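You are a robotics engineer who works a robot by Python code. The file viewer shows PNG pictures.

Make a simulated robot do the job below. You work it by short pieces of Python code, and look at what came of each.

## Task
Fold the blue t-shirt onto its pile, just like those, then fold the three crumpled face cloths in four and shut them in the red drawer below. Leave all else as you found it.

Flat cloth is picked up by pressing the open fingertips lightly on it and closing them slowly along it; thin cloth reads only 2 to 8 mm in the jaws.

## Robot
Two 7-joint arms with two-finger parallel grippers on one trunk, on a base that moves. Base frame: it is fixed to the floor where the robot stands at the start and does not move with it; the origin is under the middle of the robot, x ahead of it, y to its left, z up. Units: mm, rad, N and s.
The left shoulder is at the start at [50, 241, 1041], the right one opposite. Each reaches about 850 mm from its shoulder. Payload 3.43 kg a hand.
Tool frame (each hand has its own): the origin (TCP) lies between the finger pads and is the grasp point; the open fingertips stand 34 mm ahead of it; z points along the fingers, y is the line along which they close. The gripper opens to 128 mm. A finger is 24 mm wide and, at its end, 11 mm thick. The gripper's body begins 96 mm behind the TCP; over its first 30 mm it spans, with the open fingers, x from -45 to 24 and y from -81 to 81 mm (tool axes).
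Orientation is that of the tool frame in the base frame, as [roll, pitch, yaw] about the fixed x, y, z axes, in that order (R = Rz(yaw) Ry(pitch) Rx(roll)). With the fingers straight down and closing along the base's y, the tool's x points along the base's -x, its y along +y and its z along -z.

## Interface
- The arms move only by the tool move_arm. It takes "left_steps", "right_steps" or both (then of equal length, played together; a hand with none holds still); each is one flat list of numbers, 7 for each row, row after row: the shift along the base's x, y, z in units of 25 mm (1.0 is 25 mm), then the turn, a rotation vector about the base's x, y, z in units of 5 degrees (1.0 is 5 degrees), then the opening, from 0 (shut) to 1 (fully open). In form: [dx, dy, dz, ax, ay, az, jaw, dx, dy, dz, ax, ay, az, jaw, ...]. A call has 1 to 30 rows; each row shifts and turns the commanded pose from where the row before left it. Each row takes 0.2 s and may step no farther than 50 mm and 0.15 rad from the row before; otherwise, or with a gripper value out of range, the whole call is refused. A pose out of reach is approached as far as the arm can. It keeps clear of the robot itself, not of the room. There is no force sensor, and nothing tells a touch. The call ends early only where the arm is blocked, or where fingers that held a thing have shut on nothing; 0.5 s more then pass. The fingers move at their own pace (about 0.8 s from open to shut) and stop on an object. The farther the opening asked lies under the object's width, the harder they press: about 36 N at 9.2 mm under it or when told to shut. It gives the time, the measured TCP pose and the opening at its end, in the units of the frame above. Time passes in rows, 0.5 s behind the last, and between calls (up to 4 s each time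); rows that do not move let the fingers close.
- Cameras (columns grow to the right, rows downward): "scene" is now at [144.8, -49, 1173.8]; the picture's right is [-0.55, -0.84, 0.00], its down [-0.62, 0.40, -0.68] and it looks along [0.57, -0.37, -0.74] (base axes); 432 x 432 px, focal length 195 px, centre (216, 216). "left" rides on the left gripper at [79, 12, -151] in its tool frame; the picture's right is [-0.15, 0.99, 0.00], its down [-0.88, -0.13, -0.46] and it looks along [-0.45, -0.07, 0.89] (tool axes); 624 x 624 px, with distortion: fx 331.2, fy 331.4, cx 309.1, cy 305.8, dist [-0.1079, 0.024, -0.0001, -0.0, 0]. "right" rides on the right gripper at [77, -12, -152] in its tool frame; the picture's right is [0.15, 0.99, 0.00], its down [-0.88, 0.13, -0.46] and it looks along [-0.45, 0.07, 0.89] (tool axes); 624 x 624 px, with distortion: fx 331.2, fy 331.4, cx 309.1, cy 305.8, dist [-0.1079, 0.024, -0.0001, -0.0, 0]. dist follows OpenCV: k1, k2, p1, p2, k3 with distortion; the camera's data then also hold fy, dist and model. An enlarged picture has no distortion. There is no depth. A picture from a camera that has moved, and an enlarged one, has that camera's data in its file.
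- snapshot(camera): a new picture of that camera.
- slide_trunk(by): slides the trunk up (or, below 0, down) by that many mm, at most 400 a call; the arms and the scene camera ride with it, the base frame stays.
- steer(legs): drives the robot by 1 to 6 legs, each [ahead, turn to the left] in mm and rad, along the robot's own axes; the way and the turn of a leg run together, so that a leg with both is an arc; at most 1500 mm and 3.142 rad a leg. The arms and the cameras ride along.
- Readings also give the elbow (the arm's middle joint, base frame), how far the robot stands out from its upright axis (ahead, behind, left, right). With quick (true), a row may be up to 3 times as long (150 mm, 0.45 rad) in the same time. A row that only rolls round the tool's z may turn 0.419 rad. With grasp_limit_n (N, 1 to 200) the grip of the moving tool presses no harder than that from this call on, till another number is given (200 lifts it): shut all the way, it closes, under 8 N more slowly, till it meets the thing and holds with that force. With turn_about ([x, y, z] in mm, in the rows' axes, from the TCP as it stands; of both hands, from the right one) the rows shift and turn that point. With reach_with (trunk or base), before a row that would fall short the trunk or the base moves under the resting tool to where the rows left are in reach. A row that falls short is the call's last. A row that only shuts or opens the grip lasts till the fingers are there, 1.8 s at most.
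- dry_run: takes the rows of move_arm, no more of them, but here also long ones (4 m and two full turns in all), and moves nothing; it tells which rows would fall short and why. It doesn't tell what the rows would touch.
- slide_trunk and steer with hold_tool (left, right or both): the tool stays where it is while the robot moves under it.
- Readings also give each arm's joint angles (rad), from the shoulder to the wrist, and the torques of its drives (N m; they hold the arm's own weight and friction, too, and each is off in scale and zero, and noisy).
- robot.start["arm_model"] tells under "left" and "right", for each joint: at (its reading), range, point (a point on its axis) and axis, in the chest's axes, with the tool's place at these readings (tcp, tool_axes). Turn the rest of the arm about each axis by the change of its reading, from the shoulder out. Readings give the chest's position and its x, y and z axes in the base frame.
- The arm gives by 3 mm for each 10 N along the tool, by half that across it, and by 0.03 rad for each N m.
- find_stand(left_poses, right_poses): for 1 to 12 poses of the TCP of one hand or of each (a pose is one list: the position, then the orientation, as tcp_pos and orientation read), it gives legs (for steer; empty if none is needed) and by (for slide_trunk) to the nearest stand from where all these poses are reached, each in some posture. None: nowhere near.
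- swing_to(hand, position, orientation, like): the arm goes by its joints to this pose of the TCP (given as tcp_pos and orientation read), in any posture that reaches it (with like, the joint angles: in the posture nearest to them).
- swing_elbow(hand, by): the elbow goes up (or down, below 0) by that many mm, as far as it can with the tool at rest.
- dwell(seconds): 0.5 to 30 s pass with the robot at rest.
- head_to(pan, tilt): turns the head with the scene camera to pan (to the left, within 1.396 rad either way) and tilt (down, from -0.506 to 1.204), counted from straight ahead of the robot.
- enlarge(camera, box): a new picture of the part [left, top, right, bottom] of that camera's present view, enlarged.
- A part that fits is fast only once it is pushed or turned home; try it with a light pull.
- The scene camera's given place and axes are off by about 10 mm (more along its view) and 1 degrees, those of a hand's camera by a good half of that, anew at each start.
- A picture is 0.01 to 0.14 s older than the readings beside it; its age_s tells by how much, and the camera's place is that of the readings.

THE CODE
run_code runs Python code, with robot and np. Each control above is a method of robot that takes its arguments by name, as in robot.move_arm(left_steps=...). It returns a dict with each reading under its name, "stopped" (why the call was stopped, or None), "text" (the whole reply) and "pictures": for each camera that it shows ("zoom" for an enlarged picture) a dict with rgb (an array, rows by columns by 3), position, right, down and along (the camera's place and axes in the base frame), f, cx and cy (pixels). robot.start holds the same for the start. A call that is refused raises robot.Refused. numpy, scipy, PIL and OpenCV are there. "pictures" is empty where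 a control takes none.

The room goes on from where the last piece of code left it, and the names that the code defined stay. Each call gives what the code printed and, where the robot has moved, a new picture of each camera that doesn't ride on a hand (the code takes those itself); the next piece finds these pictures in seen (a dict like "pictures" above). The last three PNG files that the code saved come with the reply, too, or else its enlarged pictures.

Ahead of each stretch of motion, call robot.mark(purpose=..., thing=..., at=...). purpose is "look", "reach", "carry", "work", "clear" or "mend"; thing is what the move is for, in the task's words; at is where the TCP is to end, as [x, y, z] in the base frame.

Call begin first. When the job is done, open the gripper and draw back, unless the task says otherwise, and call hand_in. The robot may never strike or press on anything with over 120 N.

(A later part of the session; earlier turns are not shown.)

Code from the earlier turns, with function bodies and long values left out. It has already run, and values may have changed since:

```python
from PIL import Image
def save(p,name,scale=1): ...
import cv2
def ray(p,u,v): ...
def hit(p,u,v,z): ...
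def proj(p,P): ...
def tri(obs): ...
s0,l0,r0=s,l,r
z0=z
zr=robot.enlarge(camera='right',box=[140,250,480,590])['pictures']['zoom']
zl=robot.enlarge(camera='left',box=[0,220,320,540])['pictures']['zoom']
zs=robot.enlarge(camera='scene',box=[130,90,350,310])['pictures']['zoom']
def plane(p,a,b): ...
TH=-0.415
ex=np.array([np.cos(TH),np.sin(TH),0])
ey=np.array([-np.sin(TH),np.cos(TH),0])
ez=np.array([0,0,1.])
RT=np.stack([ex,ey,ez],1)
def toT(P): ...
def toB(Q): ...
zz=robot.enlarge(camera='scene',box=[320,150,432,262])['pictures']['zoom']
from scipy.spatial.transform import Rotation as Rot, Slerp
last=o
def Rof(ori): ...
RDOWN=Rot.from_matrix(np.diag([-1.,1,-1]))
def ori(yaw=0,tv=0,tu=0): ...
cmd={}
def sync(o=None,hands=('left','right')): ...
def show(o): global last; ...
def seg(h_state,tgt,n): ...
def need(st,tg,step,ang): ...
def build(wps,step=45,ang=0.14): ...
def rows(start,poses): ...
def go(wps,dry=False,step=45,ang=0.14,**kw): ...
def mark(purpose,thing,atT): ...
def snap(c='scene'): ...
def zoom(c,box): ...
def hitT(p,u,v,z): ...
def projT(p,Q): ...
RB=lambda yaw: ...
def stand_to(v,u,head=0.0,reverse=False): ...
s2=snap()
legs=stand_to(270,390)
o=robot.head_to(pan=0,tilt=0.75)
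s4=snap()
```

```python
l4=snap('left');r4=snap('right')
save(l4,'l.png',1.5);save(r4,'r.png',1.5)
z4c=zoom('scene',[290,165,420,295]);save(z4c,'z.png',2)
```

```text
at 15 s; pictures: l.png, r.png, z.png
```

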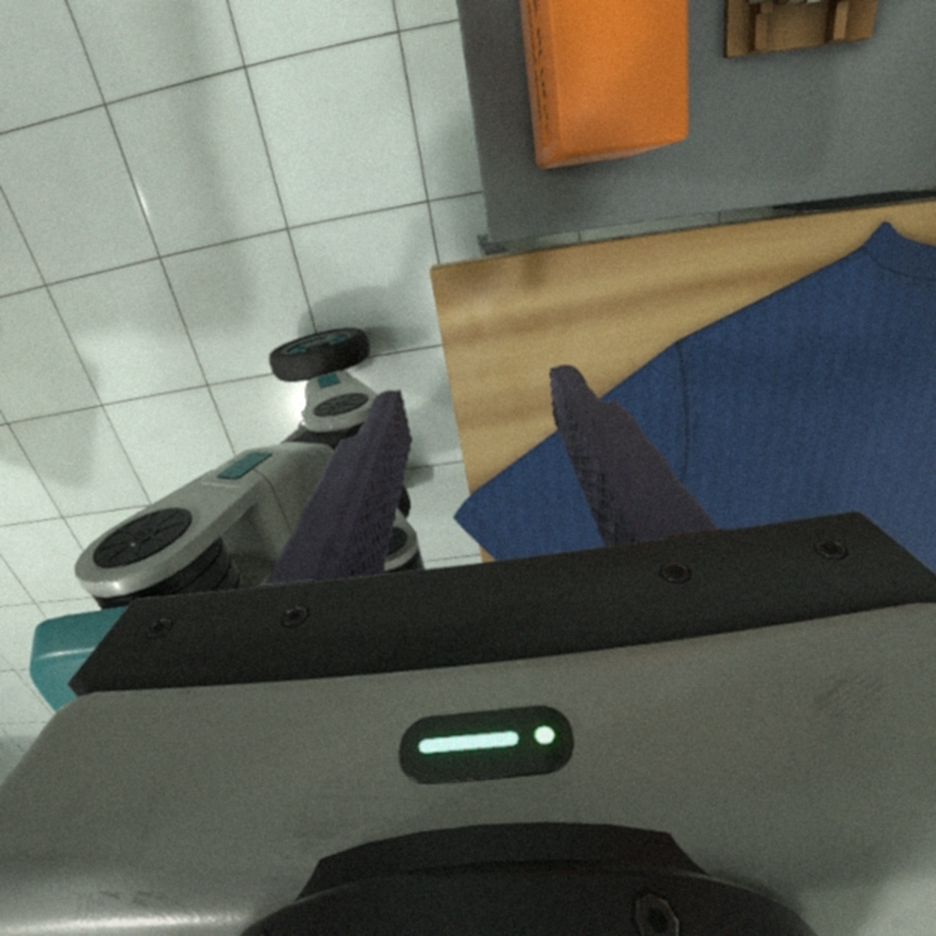

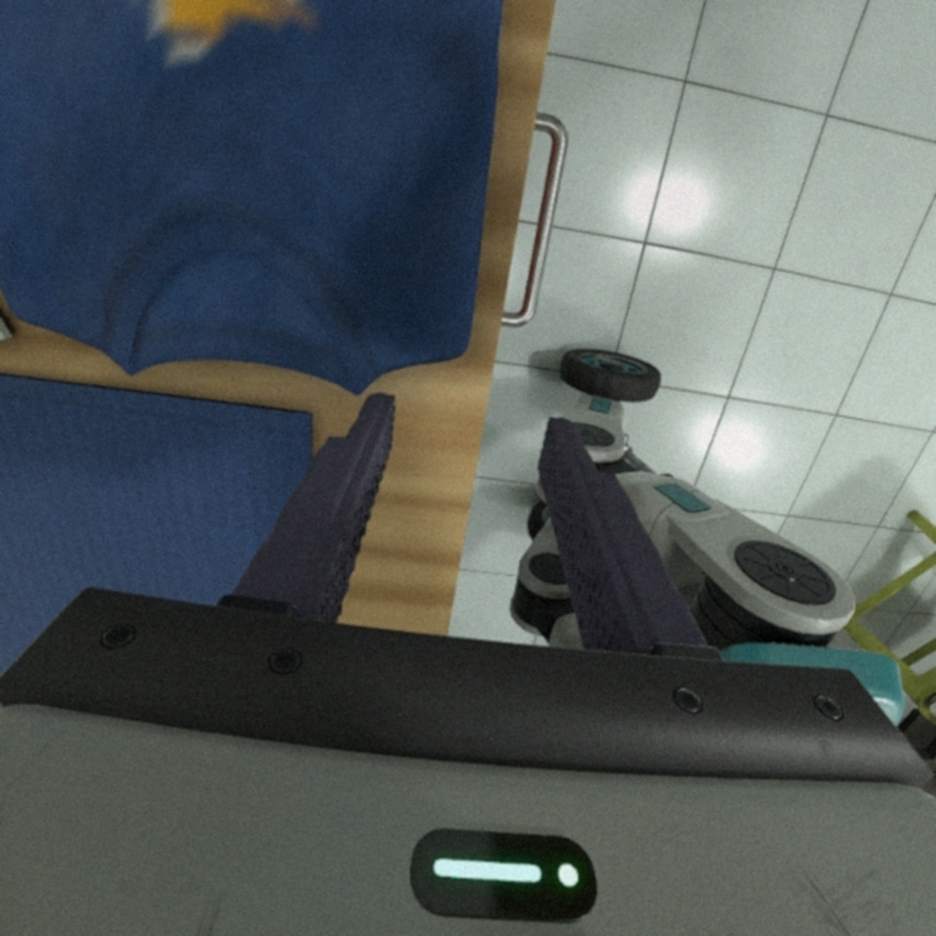

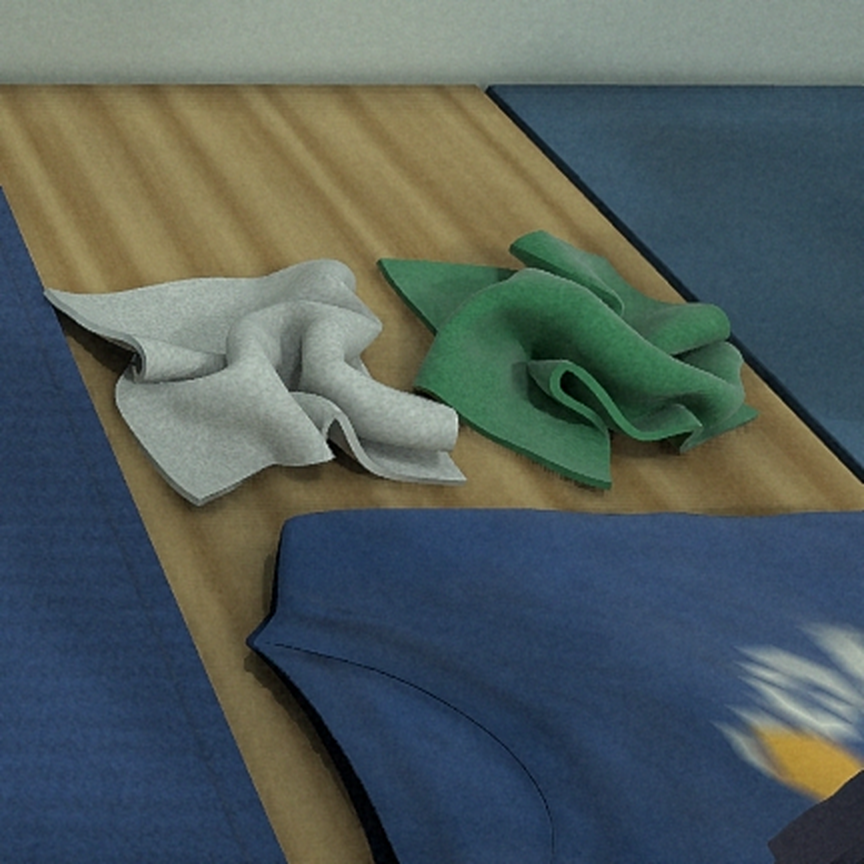

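```python
z4a=zoom('scene',[40,165,240,365]);save(z4a,'za.png',2.5)
z4b=zoom('scene',[232,170,432,400]);save(z4b,'zb.png',2.5)
im=Image.fromarray(s0['rgb'][80:170,342:432]).resize((900,900),Image.BICUBIC);im.save('zc.png')
print(z4b['rgb'].shape,z4b['f'],z4b['cx'],z4b['cy'])
```

```text
(432, 432, 3) 365.6 26.3 86.4
at 15 s; pictures: za.png, zb.png, zc.png
```

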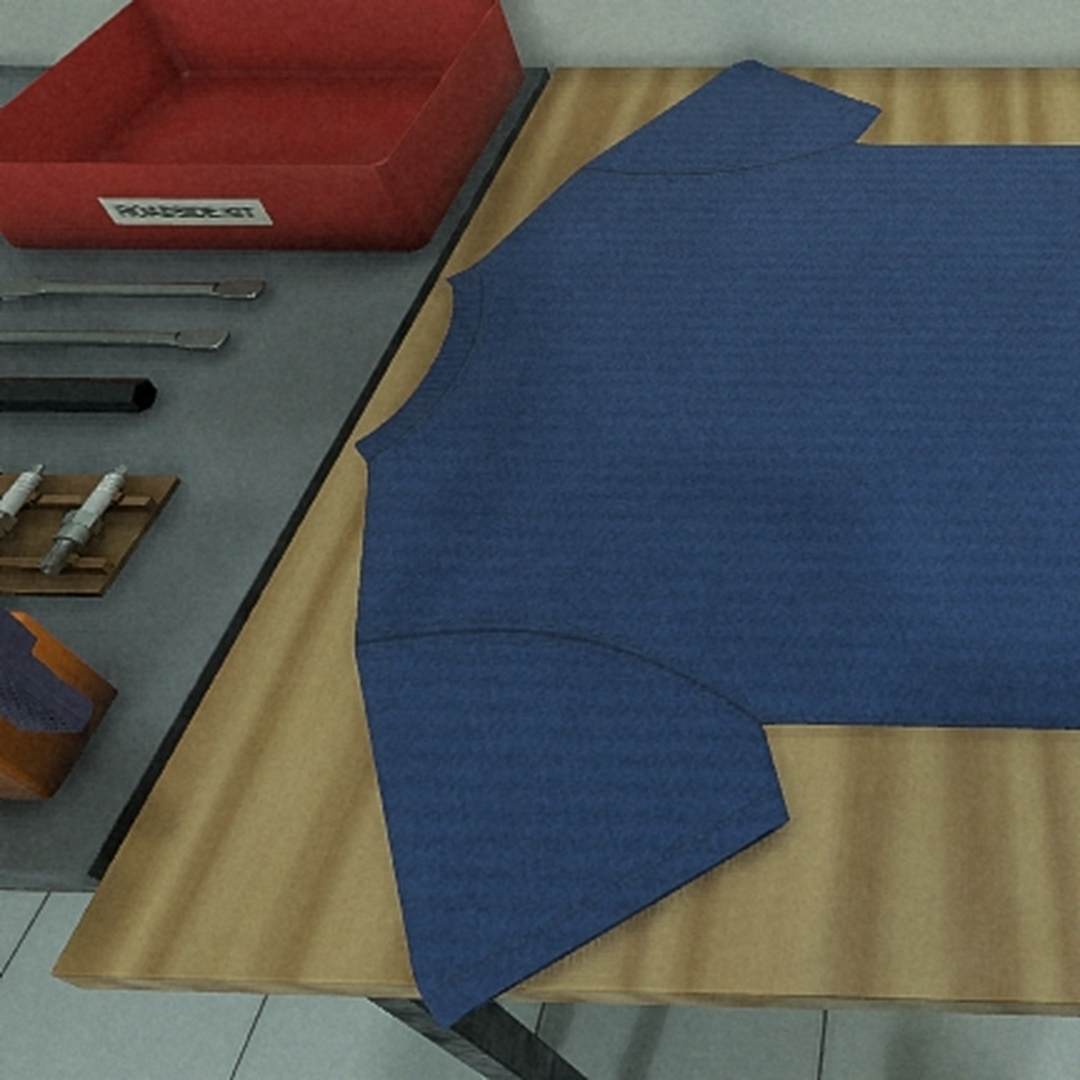

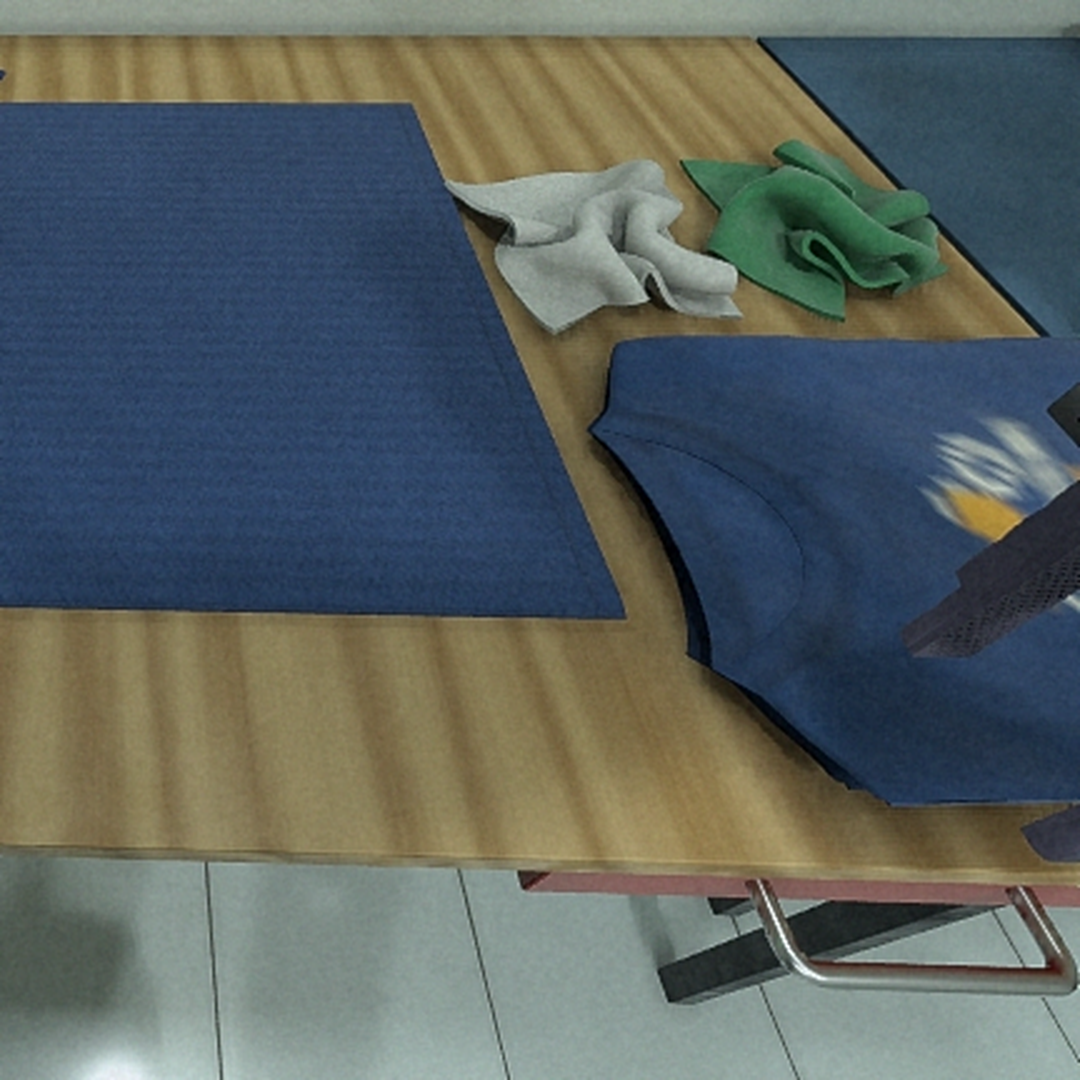

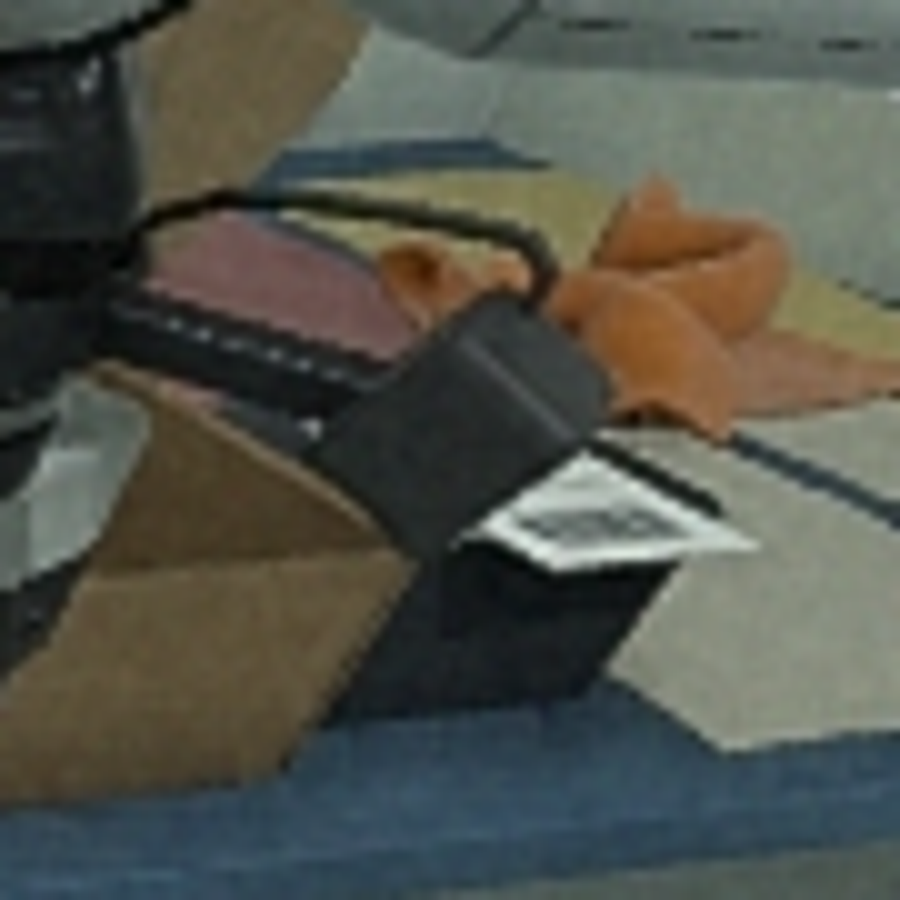

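```python
from scipy.optimize import least_squares
OBS={
'hemN':[('s',z0,57/2,496/2),('s',z4b,625/2.5,618/2.5),('r',r4,312/1.5,411/1.5)],
'hemF':[('s',z0,55/2,138/2),('s',z4b,412/2.5,103/2.5),('s',zs,810/2,277/2),('s',s2,649/2,377/2)],
'tFL':[('s',z4a,53/2.5,973/2.5),('l',l4,432/1.5,268/1.5)],
'colN':[('s',z4a,356/2.5,444/2.5),('l',l4,886/1.5,222/1.5)],
'shN':[('s',z4a,357/2.5,646/2.5),('l',l4,678/1.5,342/1.5)],
'slN':[('s',z4a,444/2.5,1028/2.5),('l',l4,454/1.5,517/1.5),('s',s2,320/2,444/2)],
'pcF':[('s',z0,83/2,352/2),('s',z4b,589/2.5,430/2.5),('r',r4,132/1.5,374/1.5)],
'pcN':[('s',z0,98/2,499/2),('r',r4,360/1.5,394/1.5)],
'tBR':[('s',z0,473/2,57/2),('s',z4b,750/2.5,37/2.5)],
'tBL':[('s',zs,347/2,158/2),('s',z4a,552/2.5,68/2.5)],
'dLL':[('s',s0,404/2.5,585/2.5),('l',zl,860/1.5,330/1.5),('s',z4b,527/2.5,889/2.5),('s',zs,573/2,696/2)],
'hR':[('s',z0,457/2,703/2),('l',zl,188/1.5,234/1.5),('r',zr,562/1.5,247/1.5),('s',z4b,1018/2.5,892/2.5)],
'hL':[('s',z0,207/2,735/2),('r',zr,787/1.5,369/1.5),('s',z4b,757/2.5,884/2.5),('s',zs,738/2,738/2)],
'lab':[('s',z0,443/2,663/2),('l',zl,155/1.5,283/1.5),('r',zr,585/1.5,297/1.5)],
'apN':[('s',z4a,763/2.5,724/2.5),('s',s0,67/2.5,492/2.5),('s',s2,405/2,429/2)],
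'slN2':[('s',z4a,789/2.5,819/2.5),('s',s0,66/2.5,520/2.5),('s',s2,396/2,444/2)],
'slF':[('s',z4a,752/2.5,59/2.5),('s',zs,452/2,172/2)],
'slF2':[('s',z4a,882/2.5,109/2.5),('s',zs,510/2,203/2)],
}
def corr(p,e):
    M=np.stack([p['right'],p['down'],p['along']],1)
    U,_,Vt=np.linalg.svd(M);M=U@Vt
    M2=M@Rot.from_rotvec(e[3:]).as_matrix()
    q=dict(p);q['position']=np.array(p['position'])+M@e[:3];q['right'],q['down'],q['along']=M2.T
    return q
names=list(OBS)
X0=np.array([tri([(p,u,v) for _,p,u,v in OBS[n]])[0] for n in names])
flat={'hemN':2,'hemF':2,'tFL':0,'colN':2,'shN':2,'tBR':0,'tBL':0,'apN':2,'slN2':2,'slF2':2}
def res(x):
    E={'s':x[:6],'l':x[6:12],'r':x[12:18]};zt=x[18];X=x[19:].reshape(-1,3);r=[]
    for n,P in zip(names,X):
        for c,p,u,v in OBS[n]:
            r+=list((proj(corr(p,E[c]),P)[0]-[u,v])/p['f']/0.003)
        if n in flat: r.append((P[2]-zt-flat[n])/1.5)
    r+=list(E['s']/np.array([6,6,10,.012,.012,.012]))
    for c in 'lr': r+=list(E[c]/np.array([3.5,3.5,5,.007,.007,.007]))
    return np.array(r)
sol=least_squares(res,np.r_[np.zeros(18),790,X0.ravel()],loss='soft_l1',x_scale='jac')
x=sol.x;print('cost',sol.cost,'zt',x[18])
cov=np.linalg.inv(sol.jac.T@sol.jac);print('sd zt',np.sqrt(cov[18,18]))
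for i,c in enumerate('slr'): print(c,x[6*i:6*i+3],np.degrees(x[6*i+3:6*i+6]))
for n,P in zip(names,x[19:].reshape(-1,3)): print(n,toT(P))
print(np.round(res(x),1))
```

```text
cost 14.85834583666292 zt 791.849600491916
sd zt 4.510273633797751
s [13.7 -4.7  8.5] [-0.2 -0.6  0.4]
l [-5.4  4.1 -1.6] [-0.3 -0.2  0.1]
r [-1.4 -3.6  2.4] [ 0.7 -0.2 -0.2]
hemN [669.4  64.6 794.2]
hemF [1166.4   65.7  794.3]
tFL [552.4 776.8 791.9]
colN [840.1 769.  793.9]
shN [705.3 708.2 794. ]
slN [536.6 595.6 795.8]
pcF [783.1  47.4 813.3]
pcN [633.7  40.  815.8]
tBR [1292.5 -326.4  791.4]
tBL [1286.7  779.2  791.8]
dLL [562.8 114.6 668.6]
hR [ 561.2 -138.1  707.6]
hL [560.8   2.2 706.8]
lab [ 562.9 -128.2  737.3]
apN [669.  480.4 793.9]
slN2 [622.4 461.8 793.2]
slF [1296.   590.4  796.3]
slF2 [1218.5  461.4  793.9]
[ 0.7  0.1 -0.4 -0.1  0.1  0.1  0.3 -0.2 -0.4 -1.2  0.1  0.1  0.6  0.7
  0.6  0.3  0.1 -0.  -0.1 -0.   0.   0.   0.2  0.1  0.   0.   0.1 -0.1
 -0.1 -0.1  0.1 -0.1 -0.6 -0.2  0.1 -0.3  0.9 -0.6  0.2  0.2  0.1 -0.1
 -0.1  0.7  0.2 -0.1  0.3 -0.7 -0.5  0.6  0.  -0.3 -0.3 -0.2  0.2 -0.
 -0.1  0.7  0.6 -0.   0.4 -0.3  0.5  0.1 -0.6  0.1 -0.8  0.1 -0.3  0.1
 -0.1  0.  -0.2 -0.3 -0.  -0.1 -0.3 -0.2  0.5  0.4 -0.8 -0.1  0.1 -0.
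  0.2  0.  -0.2  0.8 -0.9 -0.2  0.3 -2.1  0.5  0.   0.1  0.1 -0.7 -0.9
  0.5  1.  -0.4 -0.1  0.1  0.1 -0.  -0.  -0.1 -0.   0.3  0.1  2.3 -0.8
  0.9 -0.2 -0.8  0.6 -1.5  1.2 -0.3 -0.7 -0.5  0.2 -0.4 -1.   0.5  1.7
 -0.5 -0.5]
at 15 s; pictures: none, as the robot has not moved
```

```python
ECAM={'scene':x[:6].copy(),'left':x[6:12].copy(),'right':x[12:18].copy()}
ZT=792.
def snapraw(c='scene'): return robot.snapshot(camera=c)['pictures'][c]
def zoomraw(c,box): return robot.enlarge(camera=c,box=[int(b) for b in box])['pictures']['zoom']
def snap(c='scene'):
    p=snapraw(c);q=corr(p,ECAM[c]);q['raw']=p;return q
def zoom(c,box):
    p=zoomraw(c,box);q=corr(p,ECAM[c]);q['raw']=p;return q
def topmap(ps,vr,ur,z,res=1.0,name=None,grid=50,gain=1.0):
    """image: up=+v, left=+u"""
    if isinstance(ps,dict): ps=[ps]
    vs=np.arange(vr[1],vr[0],-res)-res/2;us=np.arange(ur[1],ur[0],-res)-res/2
    U,V=np.meshgrid(us,vs);Q=np.stack([V,U,np.full_like(U,z)],-1).reshape(-1,3)
    out=np.zeros(U.shape+(3,),np.uint8)
    for p in ps:
        uv=projT(p,Q).reshape(U.shape+(2,)).astype(np.float32)-0.5
        dep=((toB(Q)-p['position'])@p['along']).reshape(U.shape)
        im=cv2.remap(np.asarray(p['rgb']).astype(np.uint8),uv[...,0],uv[...,1],cv2.INTER_CUBIC)
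        h,w=p['rgb'].shape[:2];m=(uv[...,0]>1)&(uv[...,0]<w-2)&(uv[...,1]>1)&(uv[...,1]<h-2)&(dep>0)
        out[m]=im[m]
    out=np.clip(out.astype(float)*gain,0,255).astype(np.uint8)
    if grid:
        for v in range(int(np.ceil(vr[0]/grid))*grid,vr[1],grid):
            y=int((vr[1]-v)/res);cv2.putText(out,str(v),(2,y+4),0,.4,(255,255,0),1)
            for u in range(int(np.ceil(ur[0]/grid))*grid,ur[1],grid):
                xx=int((ur[1]-u)/res);cv2.drawMarker(out,(xx,y),(255,255,0),cv2.MARKER_CROSS,5,1)
        for u in range(int(np.ceil(ur[0]/grid))*grid,ur[1],grid):
            cv2.putText(out,str(u),(int((ur[1]-u)/res)-12,12),0,.4,(255,255,0),1)
    if name: Image.fromarray(out).save(name)
    return out
def smap(vr,ur,z=None,res=1.0,name='map.png',tiles=2,**k):
    z=z or ZT+3
    s=snap();ps=[s]
    ve=np.linspace(vr[0],vr[1],tiles+1);ue=np.linspace(ur[0],ur[1],tiles+1)
    for i in range(tiles):
        for j in range(tiles):
            c=projT(s,[[v,u,z] for v in ve[i:i+2] for u in ue[j:j+2]]);lo=np.clip(c.min(0)-3,0,432);hi=np.clip(c.max(0)+3,0,432)
            if (hi-lo).min()<8: continue
            w=min(432,max((hi-lo).max(),60));m=np.clip((lo+hi)/2,w/2,432-w/2)
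            ps.append(zoom('scene',[m[0]-w/2,m[1]-w/2,m[0]+w/2,m[1]+w/2]))
    topmap(ps,vr,ur,z,res,name,**k);return ps
ps=smap((500,1330),(-350,850),res=1.0,gain=1.3)
_=topmap(corr(z0,ECAM['scene']),(520,920),(-360,100),815,0.5,'m2.png',gain=1.3)
_=topmap(corr(r4,ECAM['right']),(520,920),(-360,100),815,0.5,'m3.png',gain=1.3)
```

```text
at 15 s; pictures: map.png, m2.png, m3.png
```

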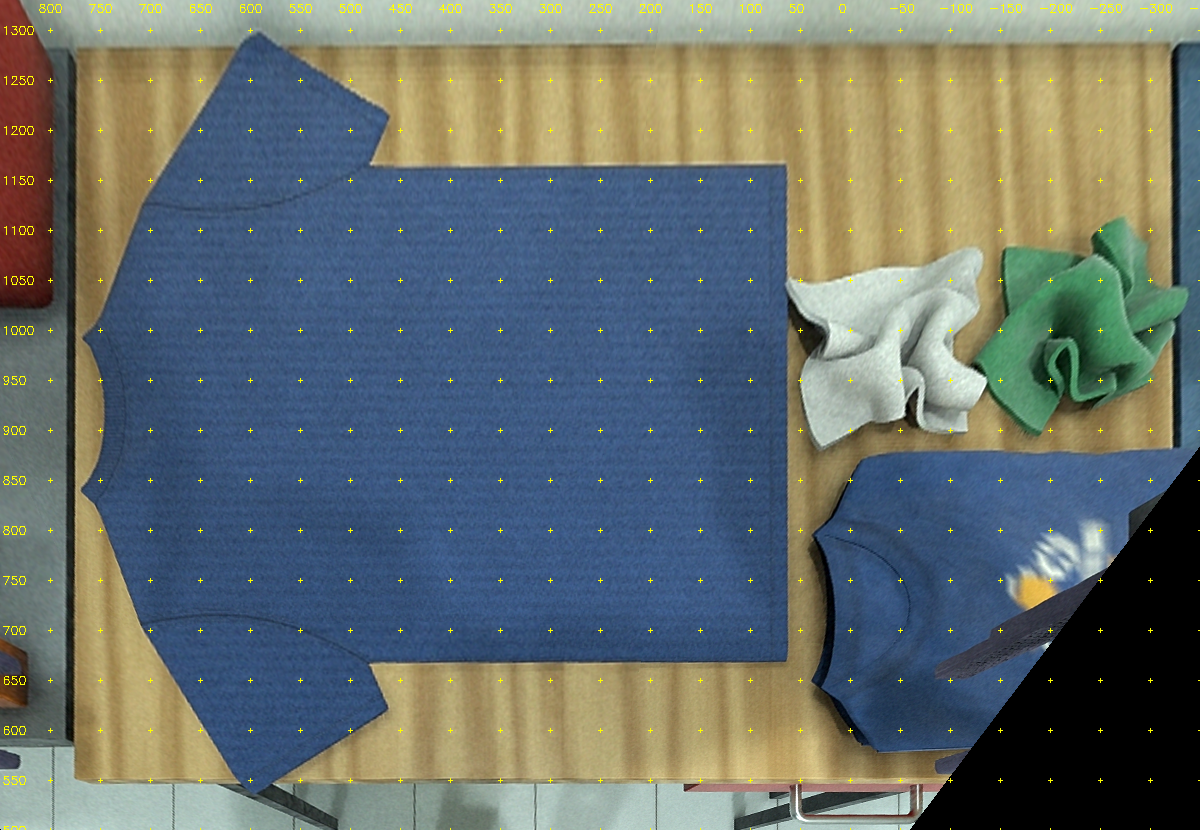

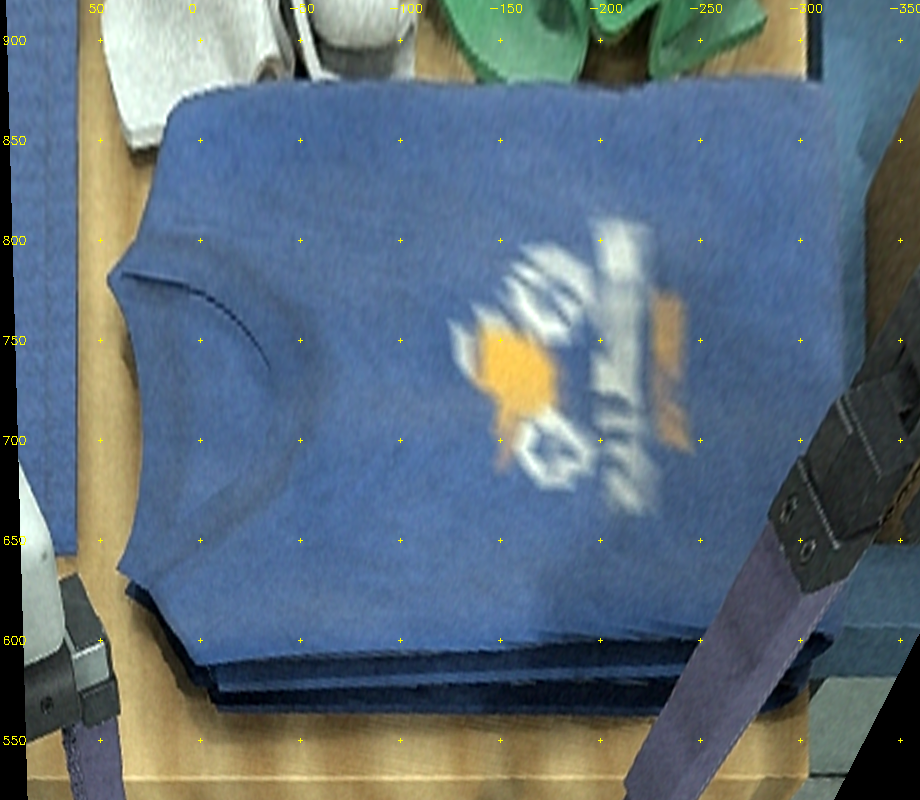

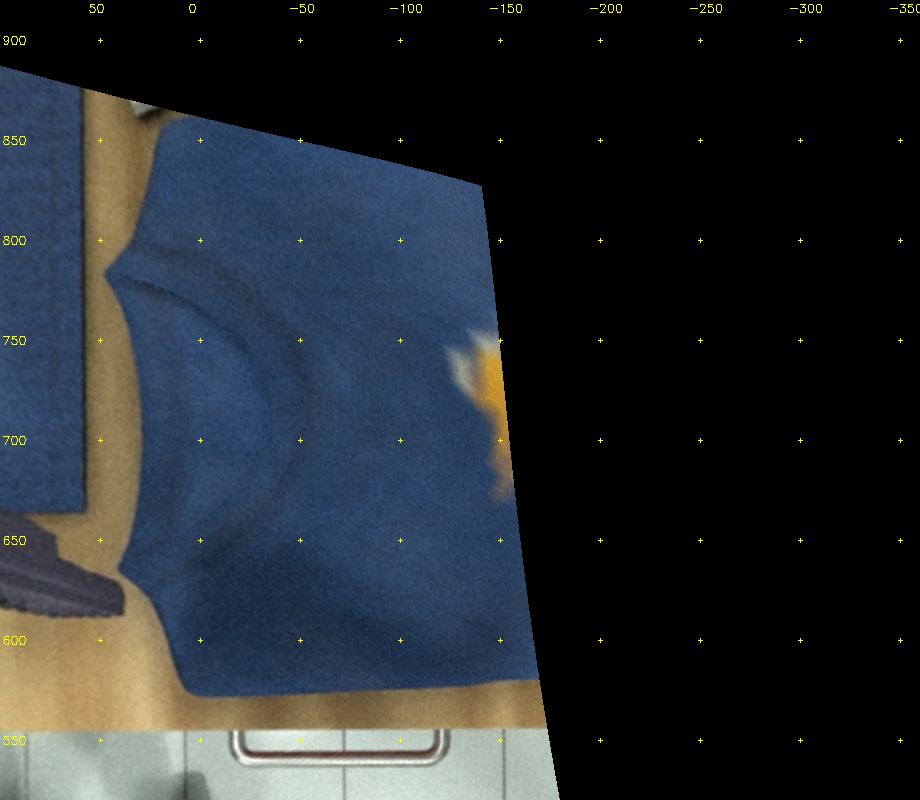

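```python
sync()
mark('reach','blue t-shirt',[578,590,ZT+34])
o=go([dict(left=([578,610,ZT+34+70],None,38),right=([690,84,ZT+34+85],None,38)),dict(left=([578,590,ZT+34+22],None,38),right=([693,84,ZT+34+22],None,38))],step=35)
l5=snap('left');r5=snap('right')
def overlay(p,pts,name,scale=1.5):
    im=cv2.resize(np.asarray(p['rgb']).astype(np.uint8),None,fx=scale,fy=scale,interpolation=cv2.INTER_CUBIC)
    for Q in pts:
        u,v=projT(p,Q)[0]*scale;cv2.drawMarker(im,(int(u),int(v)),(255,0,0),cv2.MARKER_CROSS,9,1)
    if name: Image.fromarray(im).save(name)
    return im
def tips(h,z=None,o=None):
    o=o or last;P=np.array(o[h+'_tcp_pos']);M=Rof(o[h+'_orientation']).as_matrix();g=o[h+'_finger_gap']/2
    pts=[toT(P+M@np.array([a,b*g,34])) for a in(-12,12) for b in(-1,1)]
    if z is not None: pts=[np.r_[q[:2],z] for q in pts]
    return pts
overlay(l5,tips('left')+tips('left',ZT+2),'l.png');overlay(r5,tips('right')+tips('right',ZT+2),'r.png')
print(last['left_joint torques'],last['right_joint torques'])
```

```text
t 16.5 stopped: None
  left T [578.1 589.8 847.4] err [ 0.1 -0.2 -0.6] gap 38.3 q [1.18, 0.96, -1.56, 2.27, 1.2, -1.48, -0.27] elb [ 481.2  872.1 1118. ]
  right T [693.6  83.8 847.4] err [ 0.6 -0.2 -0.6] gap 38.5 q [0.74, 0.98, -0.87, 1.87, 1.16, -1.67, -0.84] elb [ 459.3 -102.5 1063. ]
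  base T [259.9 383.6] head 0.019 chest z 1191.4 out [490.0, 280.0, 540.0, 560.0]
[9.41, 2.69, 4.89, 2.03, -0.04, 0.08, -0.1] [9.63, 4.56, 6.57, 2.45, 0.16, 0.16, 0.08]
at 17 s; pictures: scene, l.png, r.png
```

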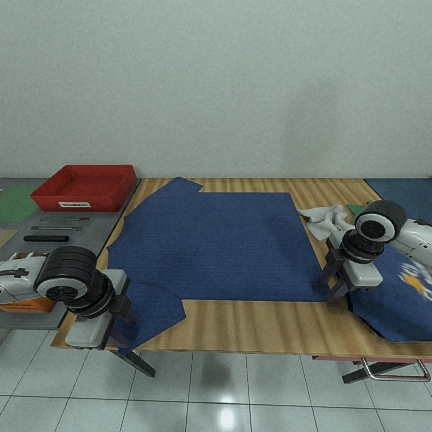

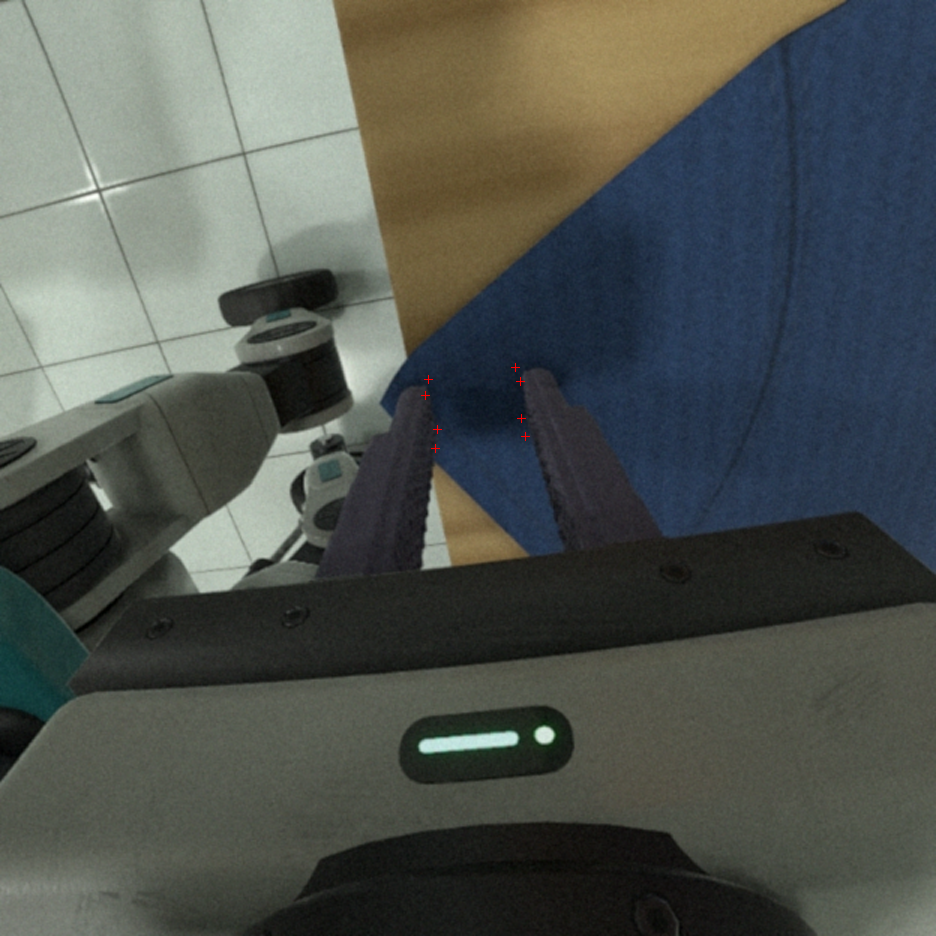

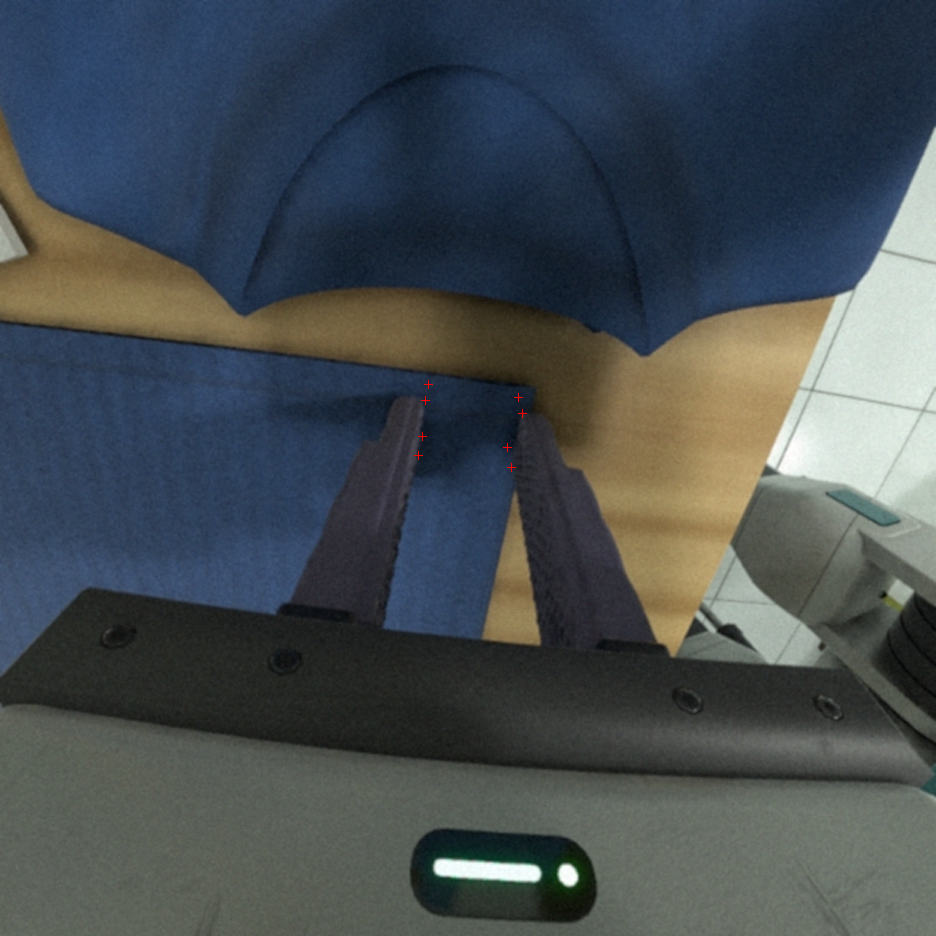

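```python
OBS['hemN'].append(('r',r5['raw'],535/1.5,388/1.5))
OBS['pcF'].append(('r',r5['raw'],246/1.5,316/1.5))
OBS['pcN'].append(('r',r5['raw'],647/1.5,356/1.5))
OBS['shN'].append(('l',l5['raw'],785/1.5,37/1.5))
OBS['slN'].append(('l',l5['raw'],381/1.5,404/1.5))
sol=least_squares(res,x,loss='soft_l1',x_scale='jac');x=sol.x
cov=np.linalg.inv(sol.jac.T@sol.jac);print('cost',sol.cost,'zt',x[18],np.sqrt(cov[18,18]))
for i,c in enumerate('slr'): print(c,x[6*i:6*i+3],np.degrees(x[6*i+3:6*i+6]))
for n,P in zip(names,x[19:].reshape(-1,3)): print(n,toT(P))
def tq(): print('   tq',last['left_joint torques'][:4],last['right_joint torques'][:4])
z1=x[18]+34+6
o=go([dict(left=([578,590,z1],None,None),right=([693,84,z1],None,None),n=2)]);tq()
```

```text
cost 16.095201467343394 zt 793.4685752385968 4.123998866639265
s [13.9 -4.9  7.6] [-0.1 -0.6  0.4]
l [-5.4  4.2 -1.6] [-0.4 -0.2  0.1]
r [-2.3 -5.5  2. ] [ 0.3 -0.1 -0.4]
hemN [669.2  65.1 795.8]
hemF [1165.8   66.1  795.9]
tFL [552.2 776.4 793.5]
colN [838.6 768.3 795.5]
shN [704.4 708.6 795.8]
slN [536.4 595.1 797.3]
pcF [782.5  47.8 814.7]
pcN [634.3  40.2 816.1]
tBR [1292.2 -325.7  793. ]
tBL [1286.1  779.4  793.4]
dLL [562.9 114.6 669.4]
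hR [ 561.4 -138.   708.2]
hL [560.8   2.4 707.8]
lab [ 563.1 -128.1  737.8]
apN [668.4 480.3 795.5]
slN2 [622.  461.7 794.7]
slF [1295.4  590.6  797.9]
slF2 [1217.9  461.6  795.6]
t 17.2 stopped: None
  left T [577.9 589.8 836.3] err [-0.1 -0.2  2.8] gap 38.3 q [1.15, 0.96, -1.57, 2.25, 1.17, -1.46, -0.28] elb [ 480.3  871.7 1113. ]
  right T [693.6  83.5 837. ] err [ 0.6 -0.5  3.5] gap 38.4 q [0.72, 0.97, -0.88, 1.86, 1.13, -1.64, -0.84] elb [ 456.7 -101.5 1060. ]
  base T [259.8 383.6] head 0.019 chest z 1191.7 out [490.0, 280.0, 540.0, 560.0]
   tq [7.1, 2.0, 2.99, 0.65] [7.23, 3.99, 4.42, 1.94]
at 17 s; pictures: scene
```

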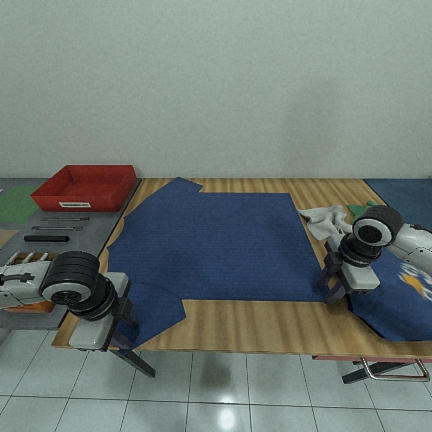

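```python
ZT=800.
_res=res
def res(x): return np.r_[_res(x),(x[18]-800)/0.7]
sol=least_squares(res,x,loss='linear',x_scale='jac');x=sol.x
ECAM={'scene':x[:6].copy(),'left':x[6:12].copy(),'right':x[12:18].copy()}
for i,c in enumerate('slr'): print(c,x[6*i:6*i+3],np.degrees(x[6*i+3:6*i+6]))
for n,P in zip(names,x[19:].reshape(-1,3)): print(n,toT(P))
def cT(h): return toT(cmd[h][0])
def pinch(hands,shift=None,dg=4,gend=13):
    """close slowly; shift[h]: table-frame shift of the TCP over the closing"""
    shift=shift or {}
    g0={h:cmd[h][2] for h in hands};p0={h:cT(h) for h in hands}
    n=max(1,int(np.floor((min(g0.values())-gend)/dg)));w=[]
    for k in range(1,n+1):
        w.append({h:(p0[h]+np.array(shift.get(h,[0,0,0]),float)*((g0[h]-gend)*(k-1)/n/g0[h]),None,g0[h]-(g0[h]-gend)*k/n) for h in hands})
    w.append({h:(p0[h]+np.array(shift.get(h,[0,0,0]),float)*((g0[h]-gend)/g0[h]),None,0) for h in hands})
    w.append({h:(p0[h]+np.array(shift.get(h,[0,0,0]),float)*0.92,None,0) for h in hands})
    w.append({h:(None,None,0) for h in hands})
    return go(w)
mark('work','blue t-shirt',[595,590,834])
o=pinch(['left','right'],{'left':[19,0,0],'right':[19,0,0]})
def views(name='v.png',box=(150,130,470,450),sc=2):
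    ims=[snap(h)['rgb'][box[1]:box[3],box[0]:box[2]] for h in('left','right')]
    im=np.hstack(ims).astype(float);im=np.clip(255*(im/255)**0.75,0,255).astype(np.uint8)
    Image.fromarray(cv2.resize(im,None,fx=sc,fy=sc,interpolation=cv2.INTER_CUBIC)).save(name)
views('v1.png')
```

```text
s [13.5 -8.5  4. ] [-0.1 -0.6  0.4]
l [-4.9  6.4 -6.3] [-0.5 -0.3  0.1]
r [-2.2 -2.7 -2.3] [ 0.3 -0.2 -0.4]
hemN [669.4  65.4 801.7]
hemF [1165.3   66.3  802.2]
tFL [552.3 776.1 799.6]
colN [837.9 768.  801.6]
shN [704.2 708.2 801.8]
slN [536.6 595.  803.1]
pcF [782.4  48.1 820.6]
pcN [634.6  40.6 821.7]
tBR [1292.8 -325.6  799.2]
tBL [1285.7  779.5  799.7]
dLL [563.3 114.8 674.9]
hR [ 562.  -138.   713.4]
hL [561.3   2.4 712.8]
lab [ 563.6 -128.2  743.1]
apN [668.4 479.8 801.5]
slN2 [621.9 461.6 800.6]
slF [1294.6  590.6  804.5]
slF2 [1217.7  461.9  801.8]
t 19.8 stopped: None
  left T [594.  590.  836.4] err [-1.5 -0.   2.9] gap 5.0 q [1.16, 0.94, -1.56, 2.2, 1.2, -1.46, -0.32] elb [ 485.5  867.4 1113. ]
  right T [711.   84.3 837.1] err [0.5 0.3 3.6] gap 5.2 q [0.76, 0.93, -0.88, 1.78, 1.13, -1.66, -0.88] elb [ 469.2  -92.7 1057. ]
  base T [259.9 383.6] head 0.019 chest z 1191.4 out [510.0, 280.0, 540.0, 550.0]
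at 20 s; pictures: scene, v1.png
```

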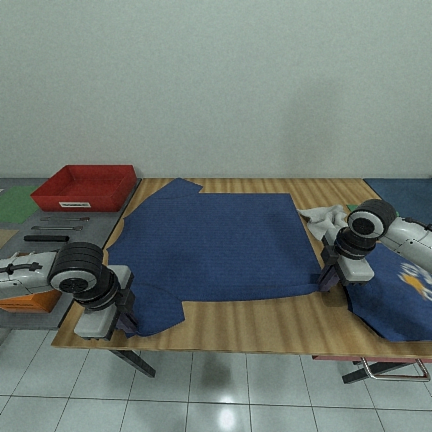

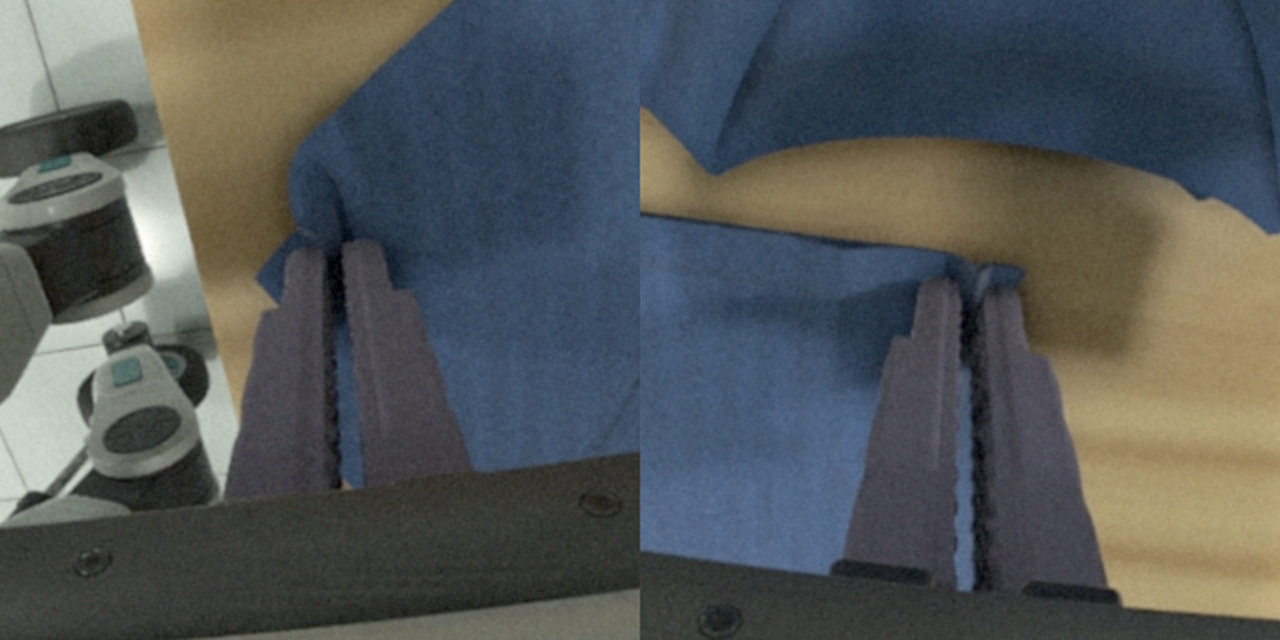

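```python
Z0=ZT+37
mark('work','blue t-shirt',[942,590,Z0+10])
o=go([dict(left=([603,590,Z0+40],None,0),right=([713,84,Z0+14],None,0)),
      dict(left=([640,590,Z0+100],None,0),right=([718,84,Z0+28],None,0)),
      dict(left=([685,590,Z0+135],None,0),right=([722,84,Z0+33],None,0)),
      dict(left=([728,590,Z0+152],None,0),right=([725,84,Z0+36],None,0))],step=25)
views('v1.png')
z=zoom('scene',[60,150,380,400]);save(z,'z.png',2)
```

```text
t 22.3 stopped: None
  left T [727.4 590.4 988.6] err [-0.6  0.4 -0.4] gap 4.9 q [1.49, 0.74, -1.36, 1.74, 1.54, -1.74, -0.6] elb [ 545.7  825.  1176. ]
  right T [725.9  84.2 873.5] err [0.9 0.2 0.5] gap 5.2 q [0.85, 0.91, -0.86, 1.76, 1.17, -1.74, -0.89] elb [ 484.6  -88.1 1066. ]
  base T [259.9 383.6] head 0.019 chest z 1191.0 out [540.0, 280.0, 500.0, 550.0]
at 23 s; pictures: scene, v1.png, z.png
```

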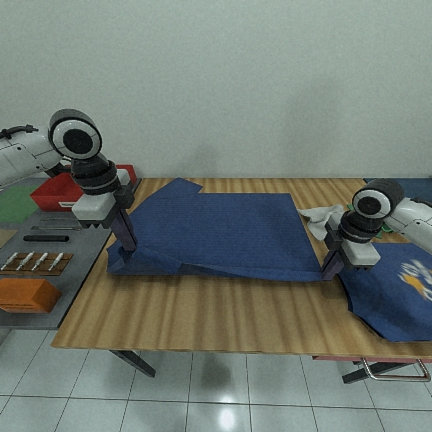

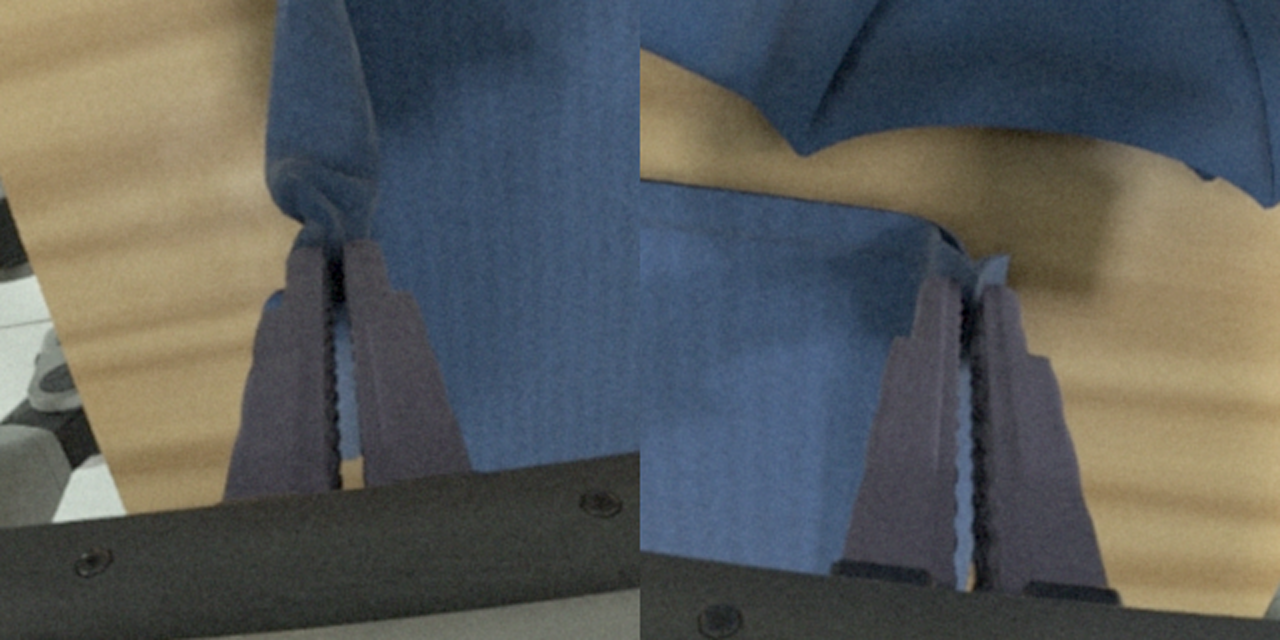

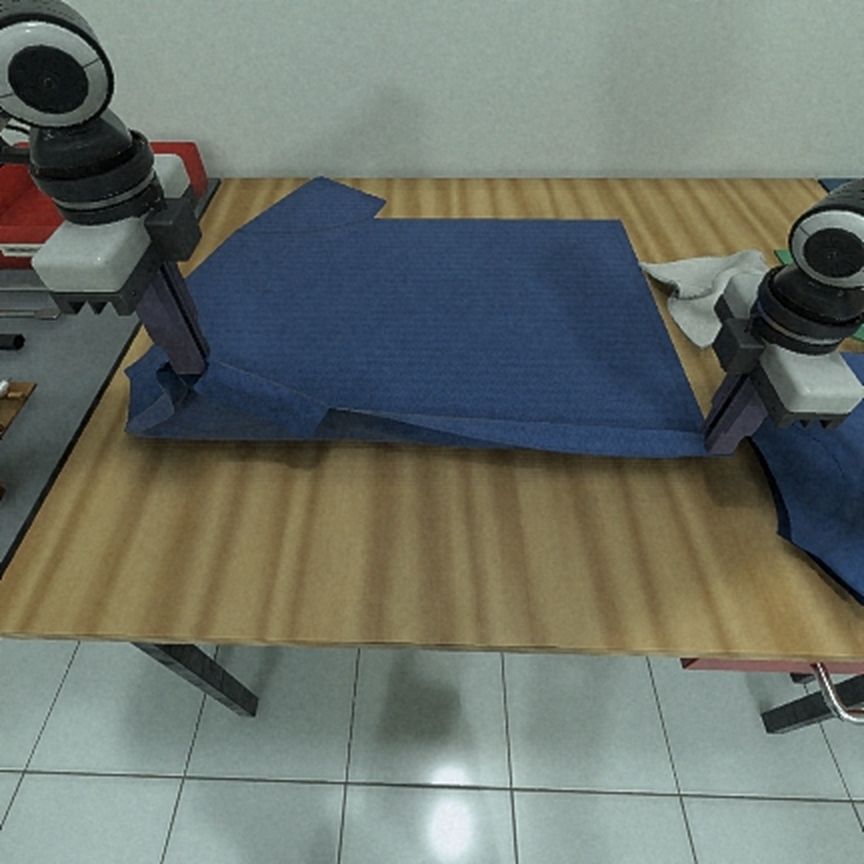

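```python
print(cT('left'),cT('right'),last['t'])
mark('work','blue t-shirt',[942,590,Z0+10])
o=robot.steer(legs=[[88,-0.019]]); sync(o); show(o)
views('v1.png')
z=zoom('scene',[40,150,400,420]);save(z,'z.png',2)
```

```text
[728. 590. 989.] [725.  84. 873.] 22.3
t 24.4 stopped: None
  left T [818.2 582.3 988.4] err [0. 0. 0.] gap 4.9 q [1.49, 0.74, -1.36, 1.74, 1.54, -1.74, -0.6] elb [ 640.4  820.9 1176. ]
  right T [806.1  76.4 872.9] err [0. 0. 0.] gap 5.2 q [0.85, 0.91, -0.86, 1.76, 1.17, -1.74, -0.89] elb [ 561.1  -90.4 1066. ]
  base T [348.6 382.7] head 0.0 chest z 1191.0 out [540.0, 280.0, 500.0, 550.0]
at 25 s; pictures: scene, v1.png, z.png
```

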